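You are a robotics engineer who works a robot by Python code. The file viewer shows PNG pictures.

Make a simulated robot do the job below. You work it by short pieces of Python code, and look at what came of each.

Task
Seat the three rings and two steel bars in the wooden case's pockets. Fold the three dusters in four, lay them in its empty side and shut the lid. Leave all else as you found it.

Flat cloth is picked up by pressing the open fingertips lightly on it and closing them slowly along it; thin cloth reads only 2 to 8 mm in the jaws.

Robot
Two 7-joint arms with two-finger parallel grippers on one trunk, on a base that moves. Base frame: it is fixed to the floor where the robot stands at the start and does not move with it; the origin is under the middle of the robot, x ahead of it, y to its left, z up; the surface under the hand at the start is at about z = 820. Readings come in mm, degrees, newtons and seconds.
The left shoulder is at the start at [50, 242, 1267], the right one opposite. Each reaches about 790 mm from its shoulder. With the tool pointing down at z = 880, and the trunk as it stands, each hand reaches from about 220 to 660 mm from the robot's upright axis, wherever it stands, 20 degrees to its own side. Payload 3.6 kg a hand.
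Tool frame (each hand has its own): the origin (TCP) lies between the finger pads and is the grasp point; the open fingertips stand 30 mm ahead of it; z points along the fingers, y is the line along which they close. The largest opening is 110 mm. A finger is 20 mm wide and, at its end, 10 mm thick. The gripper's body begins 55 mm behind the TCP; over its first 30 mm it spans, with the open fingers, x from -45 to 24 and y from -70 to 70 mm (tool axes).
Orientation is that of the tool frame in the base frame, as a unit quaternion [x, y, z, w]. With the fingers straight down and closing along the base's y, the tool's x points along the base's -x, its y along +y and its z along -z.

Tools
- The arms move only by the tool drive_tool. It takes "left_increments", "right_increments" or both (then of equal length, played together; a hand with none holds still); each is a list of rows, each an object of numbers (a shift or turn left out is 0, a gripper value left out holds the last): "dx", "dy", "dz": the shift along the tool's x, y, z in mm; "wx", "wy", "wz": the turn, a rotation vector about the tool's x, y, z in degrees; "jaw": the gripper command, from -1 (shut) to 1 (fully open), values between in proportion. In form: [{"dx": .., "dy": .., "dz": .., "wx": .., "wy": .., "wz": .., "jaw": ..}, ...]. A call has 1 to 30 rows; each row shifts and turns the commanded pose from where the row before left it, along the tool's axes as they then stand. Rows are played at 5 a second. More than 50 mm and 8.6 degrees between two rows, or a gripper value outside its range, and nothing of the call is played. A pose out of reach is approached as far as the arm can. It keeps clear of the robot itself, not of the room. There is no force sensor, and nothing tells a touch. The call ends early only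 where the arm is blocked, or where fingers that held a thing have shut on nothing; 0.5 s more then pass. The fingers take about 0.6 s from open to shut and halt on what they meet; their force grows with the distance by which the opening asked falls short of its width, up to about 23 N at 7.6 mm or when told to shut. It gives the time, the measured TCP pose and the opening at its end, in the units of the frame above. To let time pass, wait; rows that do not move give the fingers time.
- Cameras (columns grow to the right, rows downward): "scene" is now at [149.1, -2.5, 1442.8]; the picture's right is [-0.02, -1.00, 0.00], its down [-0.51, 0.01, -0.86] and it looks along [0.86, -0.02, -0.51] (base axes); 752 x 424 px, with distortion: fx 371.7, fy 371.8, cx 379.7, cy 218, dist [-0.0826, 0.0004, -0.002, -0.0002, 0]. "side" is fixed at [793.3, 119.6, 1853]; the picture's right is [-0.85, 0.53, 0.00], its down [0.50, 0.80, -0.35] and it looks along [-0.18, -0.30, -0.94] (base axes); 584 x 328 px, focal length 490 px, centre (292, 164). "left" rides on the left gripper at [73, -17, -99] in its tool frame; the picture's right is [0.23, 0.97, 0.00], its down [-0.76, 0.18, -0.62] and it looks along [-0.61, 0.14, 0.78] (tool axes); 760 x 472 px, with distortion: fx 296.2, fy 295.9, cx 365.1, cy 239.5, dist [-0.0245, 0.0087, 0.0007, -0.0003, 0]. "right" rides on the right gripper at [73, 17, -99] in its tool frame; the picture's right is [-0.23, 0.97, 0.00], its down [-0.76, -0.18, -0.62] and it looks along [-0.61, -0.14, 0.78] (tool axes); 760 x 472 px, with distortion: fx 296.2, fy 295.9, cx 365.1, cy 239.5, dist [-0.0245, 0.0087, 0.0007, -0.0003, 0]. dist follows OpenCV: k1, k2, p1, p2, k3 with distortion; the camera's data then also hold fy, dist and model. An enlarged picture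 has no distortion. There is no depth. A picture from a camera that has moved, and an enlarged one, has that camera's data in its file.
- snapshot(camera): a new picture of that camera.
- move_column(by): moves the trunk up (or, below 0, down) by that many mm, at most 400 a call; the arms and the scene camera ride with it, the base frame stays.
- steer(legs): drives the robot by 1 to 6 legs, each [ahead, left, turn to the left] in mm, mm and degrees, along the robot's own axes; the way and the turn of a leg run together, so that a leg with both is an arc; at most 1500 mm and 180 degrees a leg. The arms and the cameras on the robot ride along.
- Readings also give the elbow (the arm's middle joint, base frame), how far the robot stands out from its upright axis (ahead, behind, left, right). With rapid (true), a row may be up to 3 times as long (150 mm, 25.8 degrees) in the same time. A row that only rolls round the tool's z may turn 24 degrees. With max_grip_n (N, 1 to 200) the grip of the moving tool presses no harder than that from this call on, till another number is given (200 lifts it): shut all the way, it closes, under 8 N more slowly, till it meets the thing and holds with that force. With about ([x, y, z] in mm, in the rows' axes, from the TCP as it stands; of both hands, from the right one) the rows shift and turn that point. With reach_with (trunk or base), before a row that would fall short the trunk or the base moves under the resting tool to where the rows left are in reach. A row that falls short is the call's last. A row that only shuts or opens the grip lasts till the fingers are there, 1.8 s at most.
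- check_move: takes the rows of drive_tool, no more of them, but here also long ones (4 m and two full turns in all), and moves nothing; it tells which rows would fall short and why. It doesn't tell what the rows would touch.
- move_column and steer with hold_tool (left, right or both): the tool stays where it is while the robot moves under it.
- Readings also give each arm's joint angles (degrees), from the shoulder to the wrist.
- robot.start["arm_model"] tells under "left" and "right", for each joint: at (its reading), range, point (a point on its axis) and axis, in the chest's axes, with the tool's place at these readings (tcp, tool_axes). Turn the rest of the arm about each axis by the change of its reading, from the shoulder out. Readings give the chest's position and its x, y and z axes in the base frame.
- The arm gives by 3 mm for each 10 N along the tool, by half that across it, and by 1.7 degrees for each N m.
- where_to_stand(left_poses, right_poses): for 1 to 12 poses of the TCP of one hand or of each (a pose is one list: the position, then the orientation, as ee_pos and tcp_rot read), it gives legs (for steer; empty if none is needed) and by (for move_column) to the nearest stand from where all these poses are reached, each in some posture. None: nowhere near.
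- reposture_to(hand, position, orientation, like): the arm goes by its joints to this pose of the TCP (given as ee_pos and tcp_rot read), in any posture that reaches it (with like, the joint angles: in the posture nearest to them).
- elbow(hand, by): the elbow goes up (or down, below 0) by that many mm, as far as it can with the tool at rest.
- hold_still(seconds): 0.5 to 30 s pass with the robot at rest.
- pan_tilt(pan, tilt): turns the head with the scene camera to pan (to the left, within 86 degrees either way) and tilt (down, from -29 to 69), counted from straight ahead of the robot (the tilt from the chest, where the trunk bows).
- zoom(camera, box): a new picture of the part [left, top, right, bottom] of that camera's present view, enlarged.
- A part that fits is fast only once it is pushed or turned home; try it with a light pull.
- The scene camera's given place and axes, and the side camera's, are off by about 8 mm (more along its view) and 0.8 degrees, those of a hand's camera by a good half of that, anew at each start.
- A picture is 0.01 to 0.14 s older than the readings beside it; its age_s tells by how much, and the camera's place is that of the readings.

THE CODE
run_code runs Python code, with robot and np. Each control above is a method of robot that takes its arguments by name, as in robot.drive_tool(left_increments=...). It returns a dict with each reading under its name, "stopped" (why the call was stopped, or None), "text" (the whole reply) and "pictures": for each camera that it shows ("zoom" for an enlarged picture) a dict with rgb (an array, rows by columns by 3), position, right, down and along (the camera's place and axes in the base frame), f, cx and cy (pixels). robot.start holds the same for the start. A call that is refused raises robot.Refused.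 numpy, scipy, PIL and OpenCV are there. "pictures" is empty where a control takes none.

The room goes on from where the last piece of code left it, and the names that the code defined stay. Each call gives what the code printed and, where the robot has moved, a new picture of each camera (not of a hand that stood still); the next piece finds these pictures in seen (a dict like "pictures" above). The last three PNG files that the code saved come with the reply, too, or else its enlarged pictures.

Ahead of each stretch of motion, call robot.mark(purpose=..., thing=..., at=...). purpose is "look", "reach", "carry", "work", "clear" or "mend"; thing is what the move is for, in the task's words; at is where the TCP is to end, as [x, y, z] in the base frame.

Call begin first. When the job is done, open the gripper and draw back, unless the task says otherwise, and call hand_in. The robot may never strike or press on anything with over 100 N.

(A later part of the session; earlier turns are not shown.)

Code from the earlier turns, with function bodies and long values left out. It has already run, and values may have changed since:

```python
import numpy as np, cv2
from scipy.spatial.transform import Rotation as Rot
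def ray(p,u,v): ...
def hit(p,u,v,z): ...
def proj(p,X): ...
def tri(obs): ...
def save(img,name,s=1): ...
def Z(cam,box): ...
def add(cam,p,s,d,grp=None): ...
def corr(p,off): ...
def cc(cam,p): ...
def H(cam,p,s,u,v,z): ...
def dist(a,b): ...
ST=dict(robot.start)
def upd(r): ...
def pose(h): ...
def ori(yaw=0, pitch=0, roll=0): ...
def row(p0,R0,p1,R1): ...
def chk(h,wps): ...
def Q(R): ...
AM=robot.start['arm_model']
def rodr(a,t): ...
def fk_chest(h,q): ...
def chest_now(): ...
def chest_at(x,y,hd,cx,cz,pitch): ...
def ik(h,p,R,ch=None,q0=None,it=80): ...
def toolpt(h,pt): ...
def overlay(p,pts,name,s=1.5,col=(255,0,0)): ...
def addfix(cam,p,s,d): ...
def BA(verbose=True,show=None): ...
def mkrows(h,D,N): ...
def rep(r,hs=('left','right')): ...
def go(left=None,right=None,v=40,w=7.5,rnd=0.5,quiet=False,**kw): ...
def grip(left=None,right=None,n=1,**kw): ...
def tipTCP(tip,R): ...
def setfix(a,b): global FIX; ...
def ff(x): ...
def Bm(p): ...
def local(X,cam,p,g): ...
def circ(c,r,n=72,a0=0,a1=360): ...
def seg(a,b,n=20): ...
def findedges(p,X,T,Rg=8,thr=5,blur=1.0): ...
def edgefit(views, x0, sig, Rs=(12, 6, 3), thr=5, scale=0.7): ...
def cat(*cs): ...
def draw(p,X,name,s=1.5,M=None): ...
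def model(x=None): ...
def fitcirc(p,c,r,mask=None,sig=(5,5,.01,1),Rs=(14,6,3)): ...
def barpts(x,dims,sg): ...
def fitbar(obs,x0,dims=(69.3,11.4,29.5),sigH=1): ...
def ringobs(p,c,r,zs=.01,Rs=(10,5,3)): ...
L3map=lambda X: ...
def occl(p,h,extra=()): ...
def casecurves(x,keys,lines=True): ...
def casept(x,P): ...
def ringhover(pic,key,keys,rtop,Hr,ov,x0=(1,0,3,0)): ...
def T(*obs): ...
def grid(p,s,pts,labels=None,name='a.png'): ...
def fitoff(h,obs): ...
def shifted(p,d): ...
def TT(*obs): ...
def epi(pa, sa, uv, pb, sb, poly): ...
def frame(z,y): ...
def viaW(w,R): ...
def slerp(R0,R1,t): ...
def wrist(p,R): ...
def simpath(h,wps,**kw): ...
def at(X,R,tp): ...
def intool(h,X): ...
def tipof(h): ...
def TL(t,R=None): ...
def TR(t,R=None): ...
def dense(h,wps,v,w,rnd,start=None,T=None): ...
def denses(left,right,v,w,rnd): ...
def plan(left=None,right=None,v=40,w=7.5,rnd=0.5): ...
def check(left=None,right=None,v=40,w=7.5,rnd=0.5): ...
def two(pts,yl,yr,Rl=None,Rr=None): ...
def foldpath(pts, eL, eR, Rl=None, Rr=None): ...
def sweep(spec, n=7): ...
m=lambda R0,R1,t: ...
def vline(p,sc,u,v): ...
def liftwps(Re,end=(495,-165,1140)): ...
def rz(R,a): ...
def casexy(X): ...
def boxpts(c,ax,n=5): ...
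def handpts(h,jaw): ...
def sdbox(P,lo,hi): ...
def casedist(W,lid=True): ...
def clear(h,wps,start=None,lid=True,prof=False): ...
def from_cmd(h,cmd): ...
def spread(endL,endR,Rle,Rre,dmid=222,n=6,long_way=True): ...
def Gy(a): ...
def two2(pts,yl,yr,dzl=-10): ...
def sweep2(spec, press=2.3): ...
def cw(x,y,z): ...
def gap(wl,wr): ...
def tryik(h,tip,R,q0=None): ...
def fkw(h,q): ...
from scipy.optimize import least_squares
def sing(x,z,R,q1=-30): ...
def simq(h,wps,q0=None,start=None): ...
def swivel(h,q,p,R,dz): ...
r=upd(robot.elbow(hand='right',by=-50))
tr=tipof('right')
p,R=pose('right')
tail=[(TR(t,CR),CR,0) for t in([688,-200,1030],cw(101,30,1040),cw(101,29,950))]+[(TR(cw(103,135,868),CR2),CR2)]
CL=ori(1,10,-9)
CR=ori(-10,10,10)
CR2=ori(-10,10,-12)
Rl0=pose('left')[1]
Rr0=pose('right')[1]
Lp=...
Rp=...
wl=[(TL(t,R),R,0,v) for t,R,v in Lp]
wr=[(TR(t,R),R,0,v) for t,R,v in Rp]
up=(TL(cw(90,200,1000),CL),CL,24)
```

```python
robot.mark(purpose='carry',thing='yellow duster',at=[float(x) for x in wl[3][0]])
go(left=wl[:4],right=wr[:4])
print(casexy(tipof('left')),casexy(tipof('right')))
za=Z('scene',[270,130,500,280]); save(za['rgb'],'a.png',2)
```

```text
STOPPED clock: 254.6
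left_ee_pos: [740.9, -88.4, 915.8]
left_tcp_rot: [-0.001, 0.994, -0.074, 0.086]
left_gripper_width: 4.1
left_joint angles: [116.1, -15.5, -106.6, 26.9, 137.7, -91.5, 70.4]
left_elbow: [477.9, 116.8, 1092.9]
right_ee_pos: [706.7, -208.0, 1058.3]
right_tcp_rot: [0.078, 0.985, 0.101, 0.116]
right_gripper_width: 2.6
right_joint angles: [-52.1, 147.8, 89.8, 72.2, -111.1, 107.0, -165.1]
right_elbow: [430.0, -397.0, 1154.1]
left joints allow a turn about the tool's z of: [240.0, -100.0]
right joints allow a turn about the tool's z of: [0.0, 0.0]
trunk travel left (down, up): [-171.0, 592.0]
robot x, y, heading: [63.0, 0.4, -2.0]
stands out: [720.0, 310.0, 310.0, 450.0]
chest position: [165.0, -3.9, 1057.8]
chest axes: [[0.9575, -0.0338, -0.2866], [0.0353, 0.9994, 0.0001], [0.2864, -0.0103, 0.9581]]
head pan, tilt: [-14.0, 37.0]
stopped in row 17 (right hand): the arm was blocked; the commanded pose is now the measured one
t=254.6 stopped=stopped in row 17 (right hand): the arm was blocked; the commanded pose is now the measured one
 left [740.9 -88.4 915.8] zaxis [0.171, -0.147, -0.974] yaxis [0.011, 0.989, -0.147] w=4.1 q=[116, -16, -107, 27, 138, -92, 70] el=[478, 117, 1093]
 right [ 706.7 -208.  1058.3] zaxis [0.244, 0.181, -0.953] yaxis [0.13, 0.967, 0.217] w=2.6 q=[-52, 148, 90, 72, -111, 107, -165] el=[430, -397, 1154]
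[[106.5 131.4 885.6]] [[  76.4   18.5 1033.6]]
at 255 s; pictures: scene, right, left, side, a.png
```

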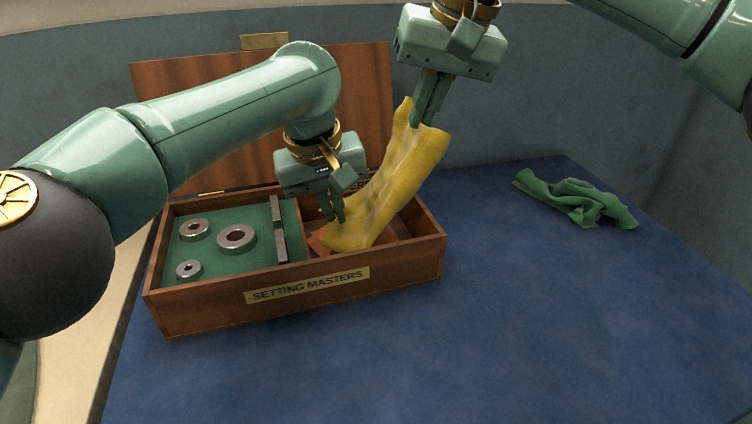

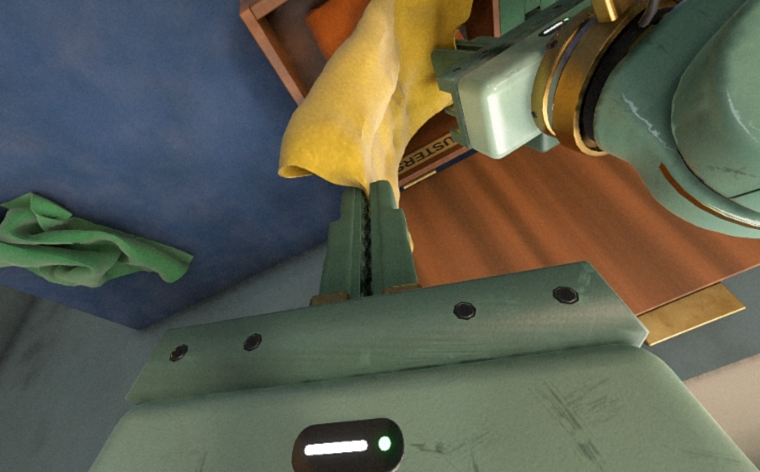

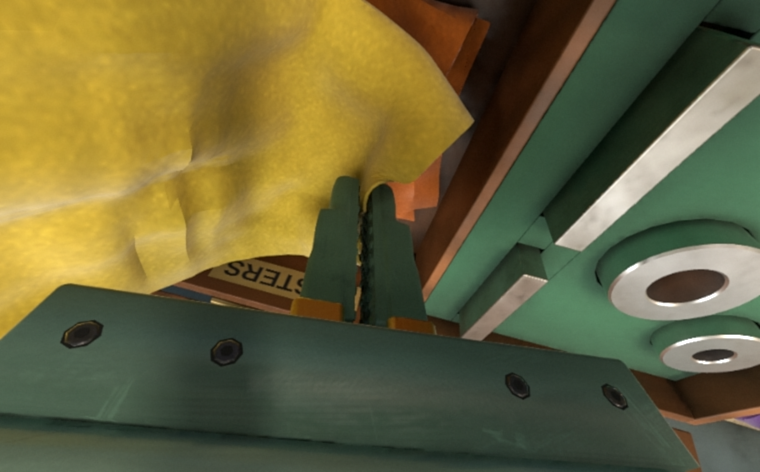

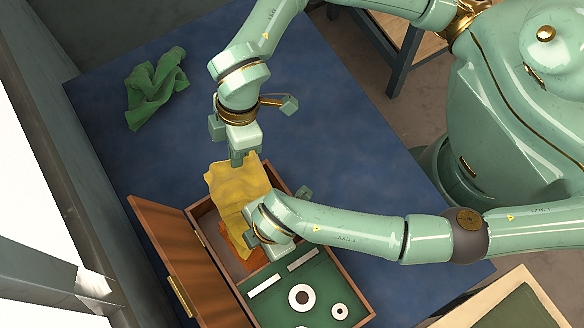

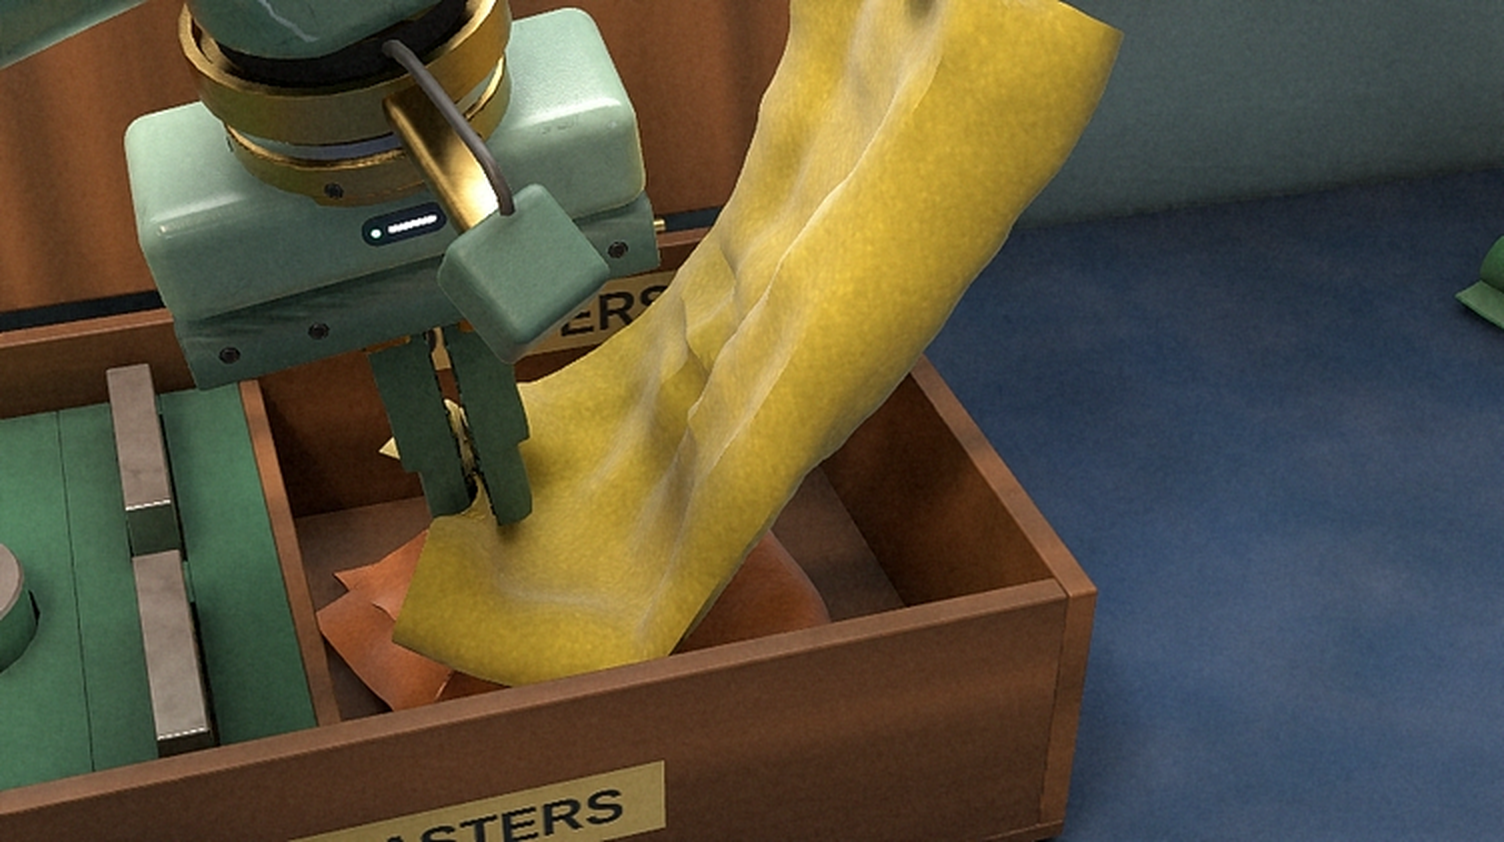

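```python
cp,cR=chest_now()
Rl0=pose('left')[1];Rr0=pose('right')[1];tl,tr=tipof('left'),tipof('right')
for end,RS2 in [([484,-345,925],ori(-14,15,25)),([478,-360,925],ori(-18,15,25)),([470,-375,925],ori(-20,12,22))]:
    wr=[(TR(tr+[-12,-8,8],Rr0),Rr0,0,22),(TR([610,-270,1020],slerp(Rr0,RS2,.5)),slerp(Rr0,RS2,.5),0,35),(TR(end,RS2),RS2,0,35)]
    o=simq('right',wr);print(end,o[-1].round(1))
    qe=o[-1][:7];pe=fkw('right',qe)
    for dz in(-50,):
        qs=swivel('right',qe,pe[0],pe[1],dz);print('  dip',qs.round(),fkw('right',qs)[2][3].round())
        CR=ori(-12,10,10)
        wr_=[(TR(t,CR),CR,0) for t in([570,-275,992],[688,-218,1030],cw(101,30,1040),cw(101,29,950))]+[(TR(cw(103,135,868),CR2),CR2)]
        o2=simq('right',wr_,qs,(wr[-1][0],RS2));print(o2[[3,6,10,15,20,25,30,39]].round().astype(int),o2[3:,7].max().round(1))
RLs=ori(-15,8,-12)
wl=[(TL([728,-92,990],Rl0),Rl0,0,25),(TL([612,-135,1005],slerp(Rl0,RLs,.5)),slerp(Rl0,RLs,.5),0,35),(TL([490,-215,930],RLs),RLs,0,35)]
simpath('left',wl)
```

```text
[484, -345, 925] [ -63.2   84.2   94.   132.5 -100.5   86.5 -159.4    0.   160.8 -559.1
 1054. ]
  dip [   2.   79.   34.  132. -111.  100. -163.] [ 177. -556. 1004.]
[[   4   84   31  132 -107   96 -159    0  185 -559 1030]
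 [   0  107   29  127  -91   78 -150    0  219 -542 1147]
 [ -10  127   38  116  -81   76 -148    0  278 -487 1224]
 [ -20  142   44   97  -75   79 -154    0  339 -428 1248]
 [ -61  145  105   75 -128  121 -166   20  433 -411 1120]
 [ -34  145   49   74  -73   75 -150   87  389 -415 1207]
 [ -64  145  104   73 -132  110 -150  115  436 -411 1104]
 [ -33  145   48   82  -86   70 -110  235  387 -415 1210]] 333.0
[478, -360, 925] [ -62.3   81.1   93.6  133.1 -101.6   87.2 -158.     0.   144.5 -558.
 1050.5]
  dip [  -9.   77.   47.  133. -112.  101. -162.] [ 161. -555. 1000.]
[[  -8   81   45  132 -110   99 -159    0  171 -558 1019]
 [  -9  100   41  128  -99   87 -150    0  215 -552 1109]
 [ -16  121   46  118  -89   83 -147    0  278 -506 1193]
 [ -24  138   52   99  -82   84 -152    0  341 -445 1228]
 [ -48  145   84   77 -107  107 -161    8  417 -410 1166]
 [ -23  145   31   72  -56   63 -146  161  355 -419 1241]
 [ -25  145   32   80  -67   56 -131  178  364 -419 1233]
 [ -63  145   95   85 -134  108 -132  173  437 -411 1102]] 250.8
[470, -375, 925] [ -52.7   81.3   86.3  131.7 -105.5   95.8 -158.9    0.   147.3 -558.1
 1044.2]
  dip [  -3.   76.   43.  132. -117.  111. -164.] [ 166. -554.  994.]
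[[  -1   81   40  131 -114  107 -160    0  176 -557 1014]
 [  -1  100   33  128  -99   89 -150    0  209 -552 1113]
 [ -11  121   41  118  -87   81 -147    0  269 -506 1200]
 [ -21  138   48  101  -80   81 -152    0  332 -446 1236]
 [ -52  145   90   78 -114  112 -163    1  422 -410 1154]
 [ -64  145  129   67 -149  128 -165  155  431 -416 1114]
 [ -64  145  107   73 -134  111 -152  120  436 -412 1105]
 [ -26  145   36   84  -77   60 -105  267  367 -418 1231]] 267.5
left end q [133.2 -14.3 -99.5  79.6 135.8 -78.5  99. ] elbow end [ 454.4  123.  1180.5] min z 1091.0 min x 454.0 max err 0.0
at 255 s; pictures: none, as the robot has not moved
```

```python
z1=Z('side',[340,60,584,300]); save(z1['rgb'],'a.png',2)
print(robot.start.keys())
print(robot.start['text'][:1500])
r=robot.where_to_stand(right_poses=[list(map(float,TR(cw(103,135,868),CR2)))+list(map(float,CR2.as_quat()))]);print(r['text'][:600])
```

```text
dict_keys(['stopped', 'text', 'clock', 'left_ee_pos', 'left_tcp_rot', 'left_gripper_width', 'left_joint angles', 'left_elbow', 'right_ee_pos', 'right_tcp_rot', 'right_gripper_width', 'right_joint angles', 'right_elbow', 'trunk travel left (down, up)', 'robot x, y, heading', 'stands out', 'chest position', 'chest axes', 'head pan, tilt', 'pictures', 'arm_model'])
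clock: 0.0
left_ee_pos: [486.9, 172.0, 1141.7]
left_tcp_rot: [-0.002, 1.0, 0.004, 0.001]
left_gripper_width: 109.9
left_joint angles: [103.0, 36.3, -89.4, 95.6, 135.8, -116.7, 98.8]
left_elbow: [316.0, 403.0, 1305.1]
right_ee_pos: [364.4, -183.5, 1173.3]
right_tcp_rot: [-0.003, 1.0, -0.002, -0.003]
right_gripper_width: 109.9
right_joint angles: [105.5, 47.9, -82.6, 123.8, -117.5, 122.6, -145.2]
right_elbow: [276.1, -454.1, 1312.9]
trunk travel left (down, up): [-382.0, 381.0]
robot x, y, heading: [-0.2, 1.3, 0.3]
stands out: [540.0, 270.0, 470.0, 520.0]
chest position: [30.9, -0.0, 1268.5]
chest axes: [[0.9964, 0.0, -0.0846], [0.0, 1.0, 0.0], [0.0846, 0.0, 0.9964]]
head pan, tilt: [-1.4, 30.4]
legs: [[0.0, 0.0, 15.0]]
by: -100.0
at 255 s; pictures: scene, side, a.png
```

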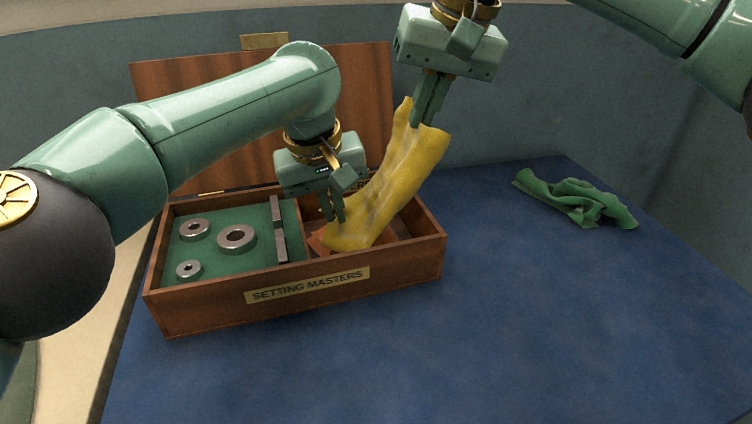

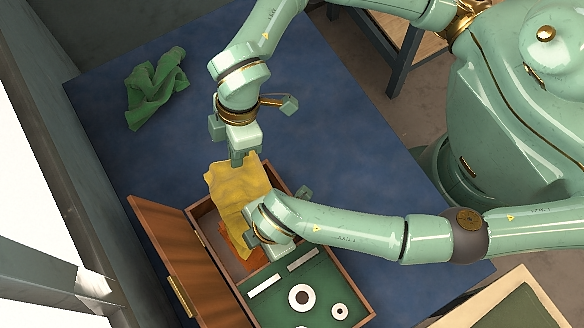

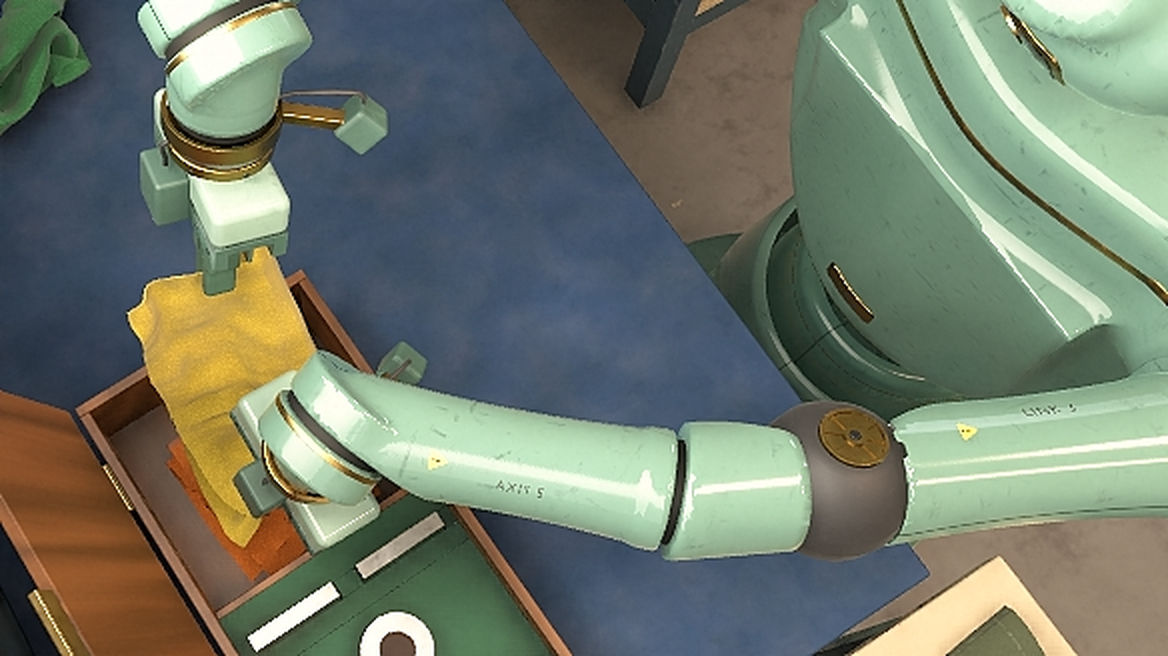

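```python
def ikb(h,p,R,q0=None,turn=0,marg=2.):
    cp0,cR0=chest_now();T=Rot.from_euler('z',turn,degrees=True).as_matrix();b=np.array(list(ST['robot x, y, heading'][:2])+[0])
    cp_,cR_=b+T@(cp0-b),T@cR0
    q0=np.array(q0 if q0 is not None else ST[h+'_joint angles'],float);rg=np.array(AM[h]['range'])+[marg,-marg];q0=np.clip(q0,rg[:,0]+.01,rg[:,1]-.01)
    def f(v):
        t,Tm,_,_=fk_chest(h,v);return np.r_[cp_+cR_@t-p,200*(R.inv()*Rot.from_matrix(cR_@Tm)).as_rotvec(),0.01*(v-q0)]
    s=least_squares(f,q0,bounds=(rg[:,0],rg[:,1]));return s.x.round().astype(int).tolist(),round(np.linalg.norm(s.fun[:6]),1),(cp_+cR_@fk_chest(h,s.x)[2][3]).round().tolist()
for yaw,pi,ro in [(-8,14,12),(-8,14,20),(-5,18,20),(-5,14,28),(0,18,25),(-5,22,20)]:
    R=ori(yaw,pi,ro);print(yaw,pi,ro,[ikb('right',TR(t,R),R)[:2] for t in(cw(101,28,1000),cw(101,29,950),cw(97,22,950))])
for turn in(15,20,25):
    for R in(ori(-2,8,-10),ori(-2,8,0),ori(-2,12,0)):
        print(turn,ikb('right',TR(cw(103,135,868),R),R,turn=turn),ikb('right',TR(cw(101,70,940),R),R,turn=turn)[:2])
```

```text
-8 14 12 [([-57, 145, 90, 77, -111, 96, -161], np.float64(20.1)), ([-62, 145, 90, 79, -113, 92, -159], np.float64(13.5)), ([-62, 145, 90, 78, -113, 94, -160], np.float64(8.2))]
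-8 14 20 [([-57, 145, 90, 73, -103, 93, -165], np.float64(6.0)), ([-64, 145, 92, 75, -107, 90, -163], np.float64(0.0)), ([-64, 143, 92, 76, -107, 90, -163], np.float64(0.0))]
-5 18 20 [([-61, 145, 95, 75, -109, 94, -168], np.float64(0.0)), ([-64, 143, 92, 79, -107, 86, -163], np.float64(0.0)), ([-64, 141, 92, 80, -107, 86, -164], np.float64(0.0))]
-5 14 28 [([-56, 143, 86, 72, -90, 85, -170], np.float64(5.2)), ([-62, 142, 87, 73, -91, 81, -170], np.float64(0.1)), ([-62, 141, 86, 75, -90, 80, -170], np.float64(0.7))]
0 18 25 [([-54, 142, 82, 76, -90, 80, -170], np.float64(10.9)), ([-59, 141, 81, 78, -90, 75, -170], np.float64(5.3)), ([-58, 140, 81, 79, -90, 75, -170], np.float64(5.9))]
-5 22 20 [([-61, 142, 96, 80, -111, 90, -164], np.float64(0.0)), ([-64, 141, 91, 83, -108, 81, -159], np.float64(0.0)), ([-64, 139, 91, 84, -108, 81, -160], np.float64(0.0))]
15 ([-64, 145, 80, 84, -129, 109, -151], np.float64(14.0), [532.0, -300.0, 1092.0]) ([-51, 141, 73, 81, -123, 115, -163], np.float64(0.0))
15 ([-64, 143, 81, 83, -120, 100, -151], np.float64(0.0), [528.0, -312.0, 1091.0]) ([-55, 135, 80, 84, -119, 109, -163], np.float64(0.0))
15 ([-64, 141, 81, 88, -123, 98, -146], np.float64(0.0), [525.0, -321.0, 1090.0]) ([-55, 133, 81, 89, -122, 107, -158], np.float64(0.0))
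20 ([-60, 140, 75, 86, -126, 109, -150], np.float64(0.0), [547.0, -286.0, 1103.0]) ([-49, 132, 72, 88, -125, 117, -162], np.float64(0.0))
20 ([-64, 133, 81, 90, -122, 102, -149], np.float64(0.0), [537.0, -319.0, 1088.0]) ([-53, 126, 79, 90, -121, 111, -162], np.float64(0.0))
20 ([-64, 132, 82, 94, -126, 100, -145], np.float64(0.0), [534.0, -327.0, 1086.0]) ([-53, 124, 80, 94, -124, 109, -158], np.float64(0.0))
25 ([-59, 131, 74, 92, -128, 110, -149], np.float64(0.0), [556.0, -291.0, 1101.0]) ([-46, 123, 70, 93, -128, 120, -162], np.float64(0.0))
25 ([-62, 124, 80, 95, -123, 103, -148], np.float64(0.0), [543.0, -323.0, 1085.0]) ([-51, 116, 78, 95, -124, 114, -163], np.float64(0.0))
25 ([-63, 122, 81, 99, -127, 101, -144], np.float64(0.0), [539.0, -330.0, 1083.0]) ([-51, 114, 80, 99, -126, 112, -159], np.float64(0.0))
at 255 s; pictures: none, as the robot has not moved
```

```python
CRb=ori(-9,16,21);CL=ori(1,10,-9)
wl=[(TL(cw(106,131,853),CL),CL,0,9),(TL(cw(106,131,853),CL),CL,0)]
wr=[(TR(cw(94,24,1000),CRb),CRb,0,12),(TR(cw(100,27,951),CRb),CRb,0,12)]
print([ikb('right',w_[0],w_[1])[:2] for w_ in wr])
if check(left=wl,right=wr) and gap(wl,wr)>15 and clear('right',wr)>10:
    robot.mark(purpose='carry',thing='yellow duster (lower half into the case)',at=[float(x) for x in wl[-1][0]])
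    go(left=wl,right=wr)
    print(casexy(tipof('left')),casexy(tipof('right')))
    za=Z('scene',[270,150,470,280]); save(za['rgb'],'a.png',2)
    zs=Z('side',[170,150,350,290]); save(zs['rgb'],'b.png',2)
```

```text
[([-61, 144, 96, 76, -109, 95, -163], np.float64(0.0)), ([-64, 143, 92, 78, -107, 87, -160], np.float64(0.0))]
10 rows: every row is in reach
hand gap 51.6
right clearance [case, table] {'cam': [130.5, 212.8], 'body': [106.6, 180.6], 'wrist': [155.6, 246.8], 'fingers': [41.4, 124.3]}
t=257.0 stopped=None
 left [740.3 -88.2 883. ] zaxis [0.175, -0.157, -0.972] yaxis [0.012, 0.988, -0.157] w=4.1 q=[114, -14, -108, 31, 134, -86, 70] el=[484, 126, 1079]
 right [ 727.5 -203.3  975.5] zaxis [0.31, 0.305, -0.9] yaxis [0.054, 0.94, 0.337] w=2.6 q=[-56, 143, 80, 78, -96, 79, -158] el=[426, -418, 1127]
[[106.  131.3 852.8]] [[ 99.5  26.2 952.4]]
at 257 s; pictures: scene, right, left, side, a.png, b.png
```

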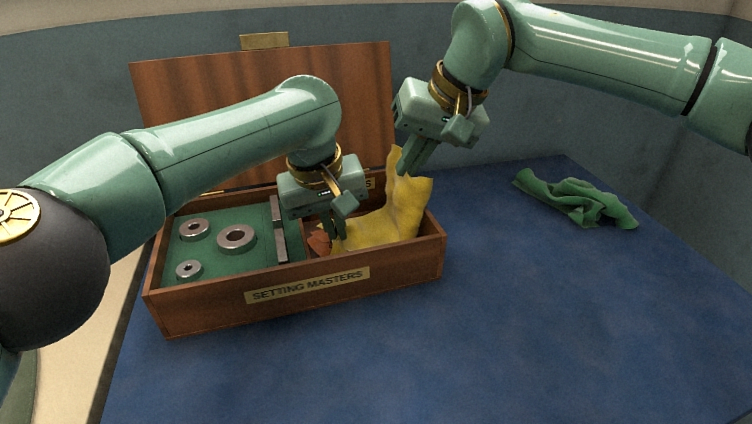

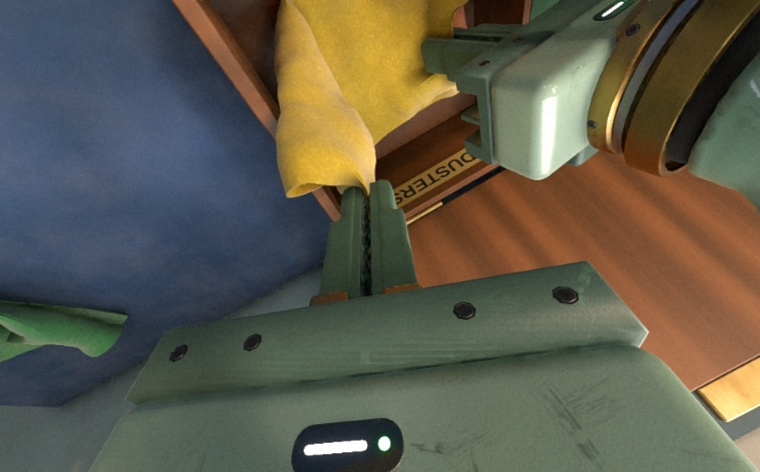

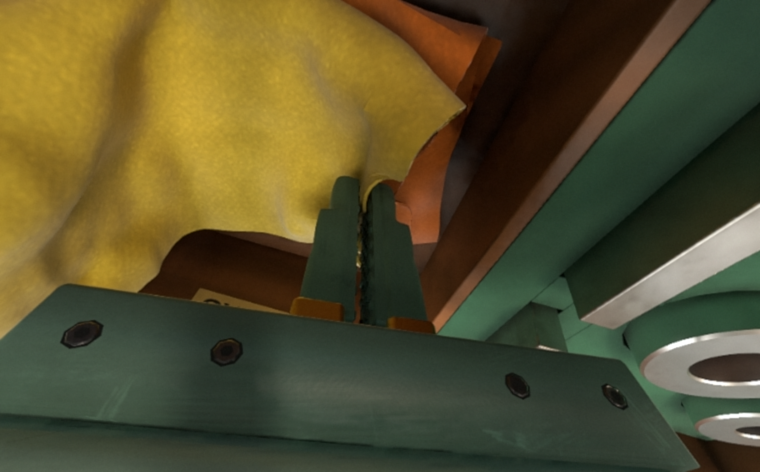

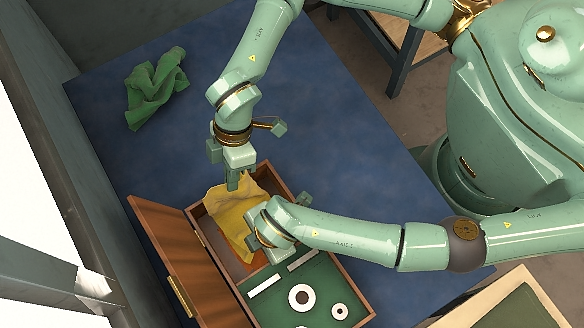

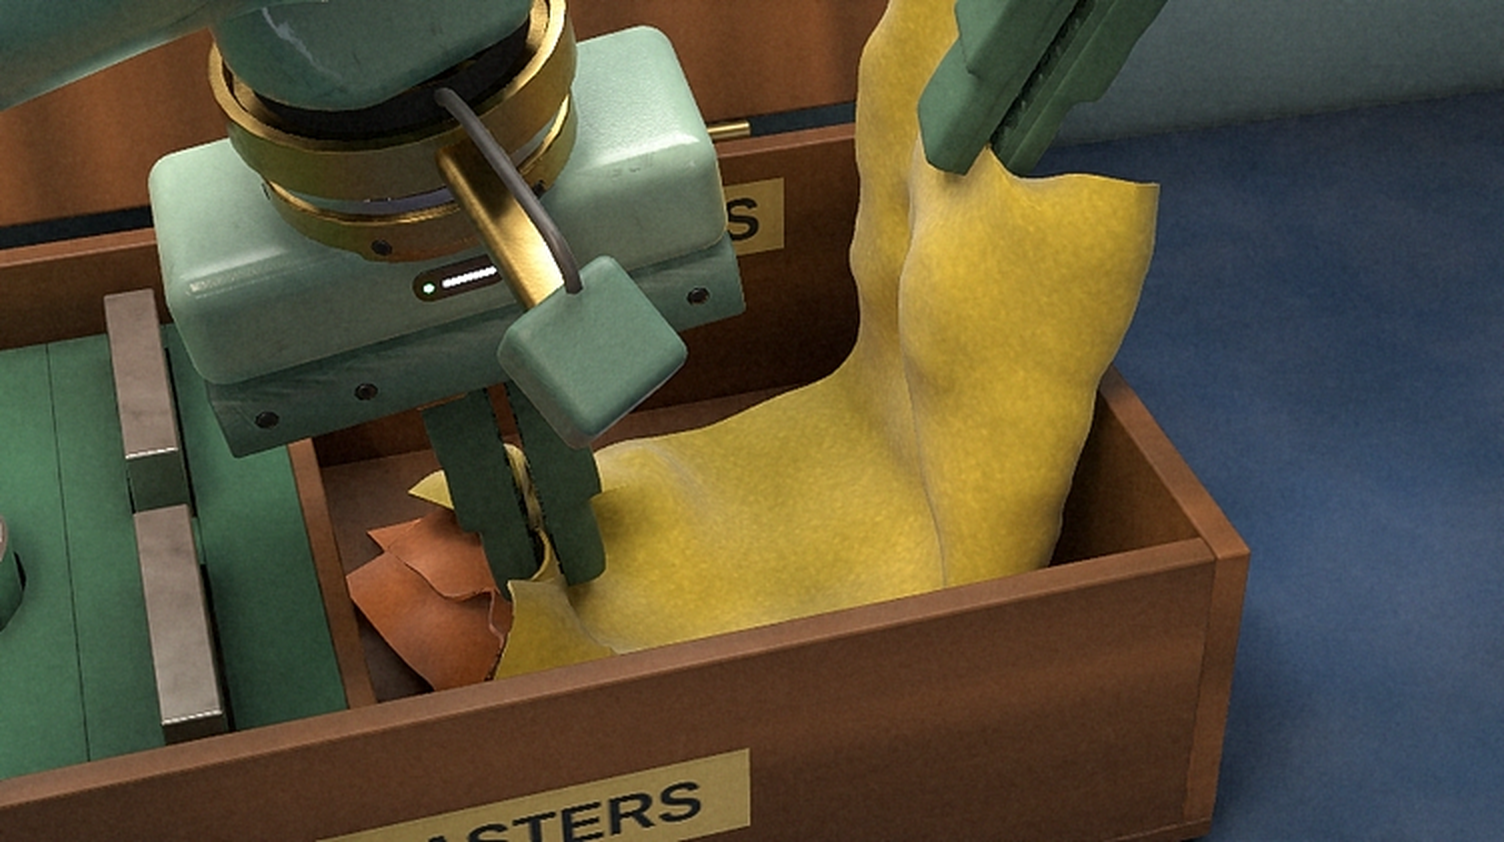

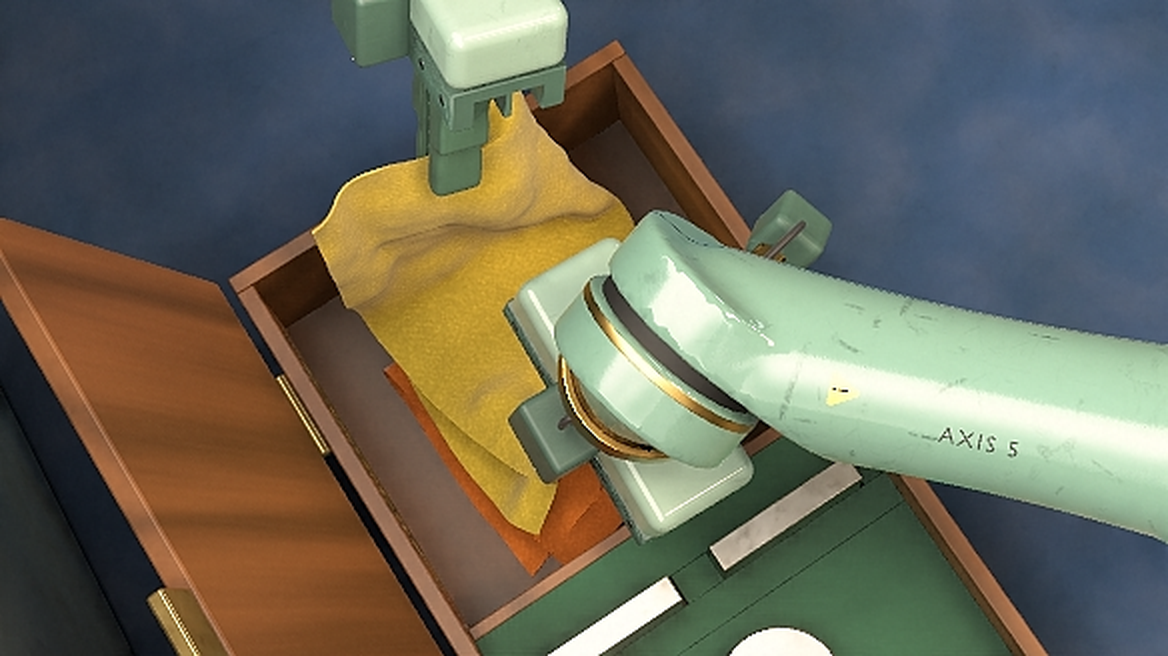

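```python
RW=ori(-25,20,-5)
wl=[(TL(cw(106,137,855),CL),CL,24,5),(TL(cw(104,143,905),CL),CL,26,18),(TL(cw(80,175,975),CL),CL,30,30),(TL([545,90,990],RW),RW,40,40)]
simpath('left',wl)
if check(left=wl) and gap(wl,None)>15 and clear('left',wl)>6:
    robot.mark(purpose='clear',thing='yellow duster (left end)',at=[float(x) for x in wl[-1][0]])
    go(left=wl)
    za=Z('scene',[270,150,470,280]); save(za['rgb'],'a.png',2)
    zs=Z('side',[170,160,350,290]); save(zs['rgb'],'b.png',2)
```

```text
left end q [ 142.3   41.9 -101.3  122.   130.3  -85.5   80.2] elbow end [ 405.9  416.6 1194.5] min z 1078.0 min x 406.0 max err 0.0
15 rows: every row is in reach
hand gap 51.5
left clearance [case, table] {'cam': [47.8, 132.1], 'body': [22.3, 101.8], 'wrist': [89.3, 168.5], 'fingers': [8.1, 29.0]}
t=260.6 stopped=None
 left [ 537.3   95.4 1019.6] zaxis [0.275, -0.225, -0.935] yaxis [0.448, 0.89, -0.082] w=40.0 q=[143, 42, -101, 122, 130, -86, 81] el=[406, 417, 1195]
at 261 s; pictures: scene, left, side, a.png, b.png
```

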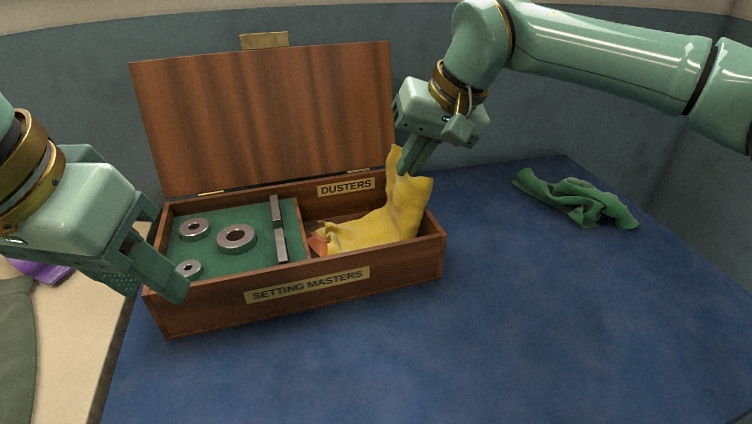

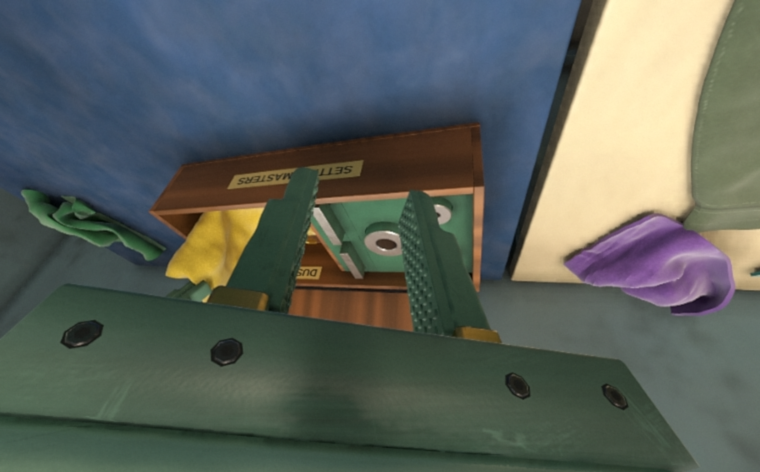

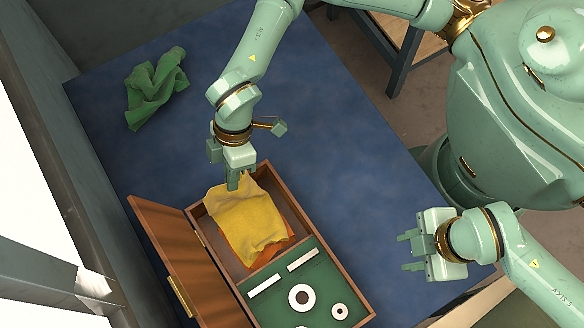

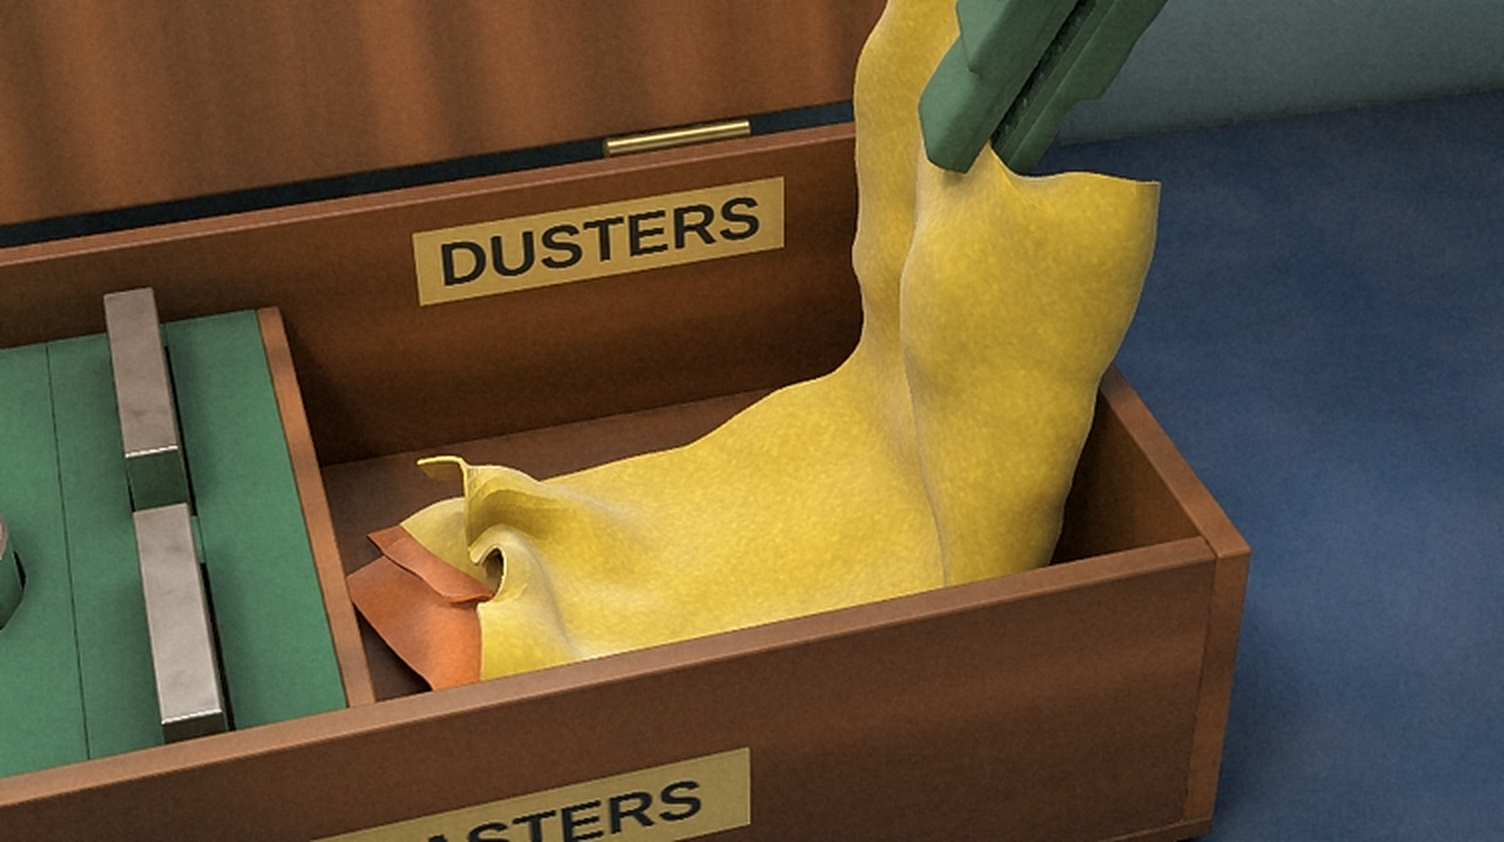

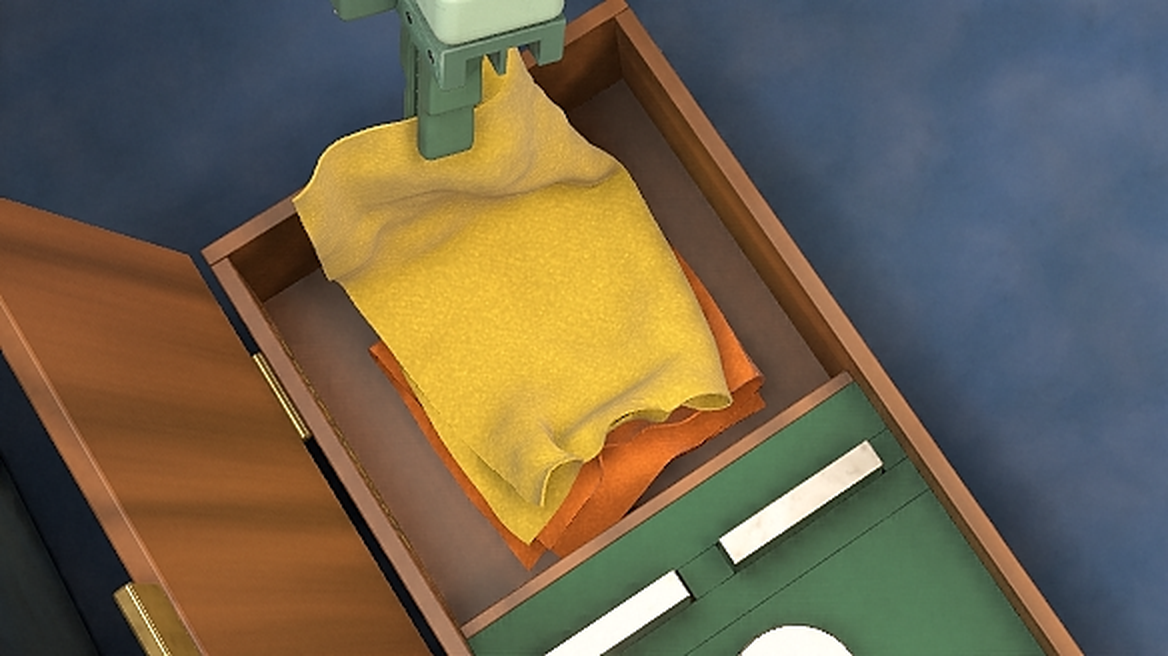

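```python
sa,sb=cc('scene',za),cc('side',zs)
print('low far corner',casexy(TT((sa,2,400,523),(sb,2,530,543))[0]),'top far corner',casexy(TT((sa,2,418,461),(sb,2,541,505))[0]))
for uv in [(580,460),(610,425),(670,410),(731,402),(620,170),(335,280)]: print(uv,casexy(H('side',zs,2,*uv,852)))
print('orange',[casexy(H('side',zs,2,*uv,835)).round() for uv in [(530,567),(765,405),(370,348)]])
for X in [TT((sa,2,1160,183),(sb,2,514,48))]: print('near top corner',casexy(X[0]),X[1])
t_before=tipof('right')
robot.mark(purpose='work',thing='yellow duster (second fold; stand that reaches it)',at=[float(x) for x in ST['right_ee_pos']])
r=upd(robot.steer(legs=[[0,0,20]],hold_tool='right'));rep(r);print(ST['robot x, y, heading'],ST['chest position'],tipof('right')-t_before)
```

```text
low far corner [[151.6 159.3 835.9]] top far corner [[140.2 153.9 863. ]]
(580, 460) [[116.8 145.  852. ]]
(610, 425) [[ 98.7 139.7 852. ]]
(670, 410) [[ 74.7 148.3 852. ]]
(731, 402) [[ 51.9 159.6 852. ]]
(620, 170) [[ 35.5  49.4 852. ]]
(335, 280) [[161.6  23.  852. ]]
orange [array([[157., 167., 835.]]), array([[ 39., 166., 835.]]), array([[164.,  52., 835.]])]
near top corner [[ 54.7   9.1 962.2]] [7.4, 7.4]
t=264.0 stopped=None
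 left [ 476.1  252.8 1019.5] zaxis [0.333, -0.115, -0.936] yaxis [0.113, 0.99, -0.081] w=40.0 q=[143, 42, -101, 122, 130, -86, 81] el=[242, 509, 1195]
 right [ 727.6 -202.6  975.5] zaxis [0.308, 0.311, -0.899] yaxis [0.053, 0.938, 0.343] w=2.6 q=[-45, 106, 73, 100, -105, 87, -155] el=[443, -436, 1099]
[62.2, -2.9, 18.0] [160.2, 32.0, 1057.0] [0.  1.1 0.4]
at 264 s; pictures: scene, left, side
```

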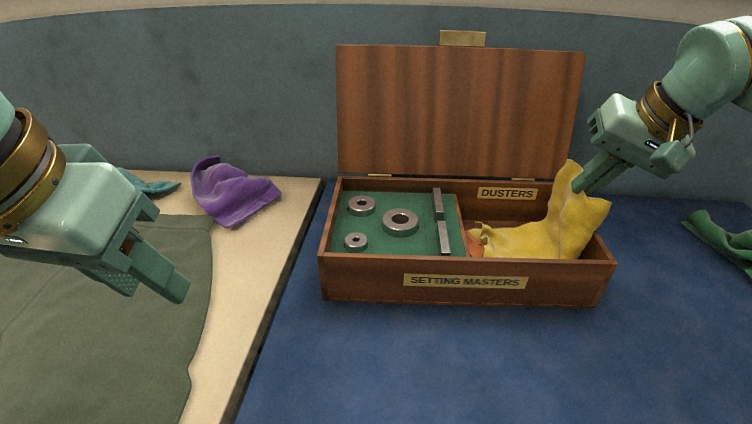

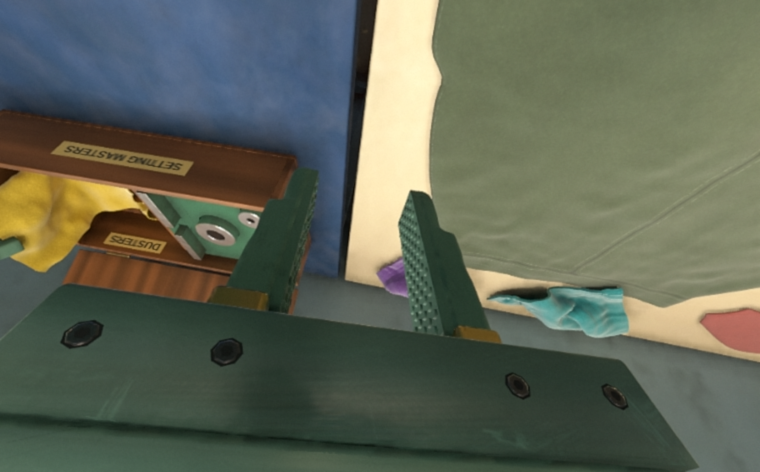

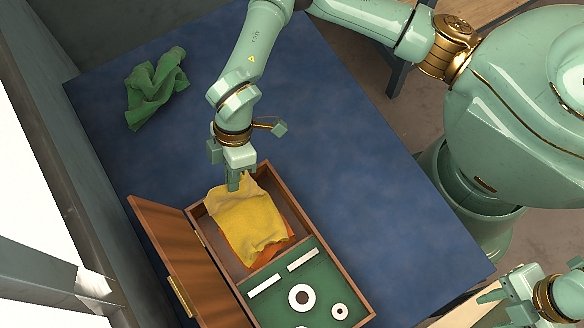

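```python
cp,cR=chest_now()
Re=ori(-6,8,-10);Rr0=pose('right')[1]
P=[(cw(101,64,939),.3),(cw(102,100,913),.65),(cw(103,125,882),.95),(cw(103,132,865),1)]
wr=[(TR(t,slerp(Rr0,Re,s)),slerp(Rr0,Re,s),0,14) for t,s in P]
print([ikb('right',w_[0],w_[1])[:2] for w_ in wr]);simpath('right',wr)
if check(right=wr) and clear('right',wr)>10:
    robot.mark(purpose='work',thing='yellow duster (second fold)',at=[float(x) for x in wr[-1][0]])
    go(right=wr)
    print(casexy(tipof('right')))
    za=Z('scene',[440,170,630,280]); save(za['rgb'],'a.png',2)
    zs=Z('side',[170,160,350,290]); save(zs['rgb'],'b.png',2)
```

```text
[([-45, 117, 70, 98, -110, 91, -149], np.float64(0.0)), ([-47, 129, 66, 93, -113, 97, -145], np.float64(0.0)), ([-50, 140, 62, 87, -114, 100, -144], np.float64(0.0)), ([-53, 142, 62, 85, -114, 100, -143], np.float64(0.0))]
right end q [ -53.   142.2   62.6   85.3 -114.9  100.4 -142.7] elbow end [ 543.8 -277.2 1130.3] min z 1099.0 min x 443.0 max err 0.0
14 rows: every row is in reach
right clearance [case, table] {'cam': [57.8, 142.1], 'body': [34.8, 114.3], 'wrist': [100.3, 181.6], 'fingers': [24.7, 41.4]}
t=267.1 stopped=None
 right [733.2 -83.5 889.9] zaxis [0.115, -0.184, -0.976] yaxis [0.128, 0.977, -0.169] w=2.6 q=[-52, 142, 61, 86, -114, 100, -142] el=[543, -277, 1133]
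[[103.  131.2 864.5]]
at 267 s; pictures: scene, right, side, a.png, b.png
```

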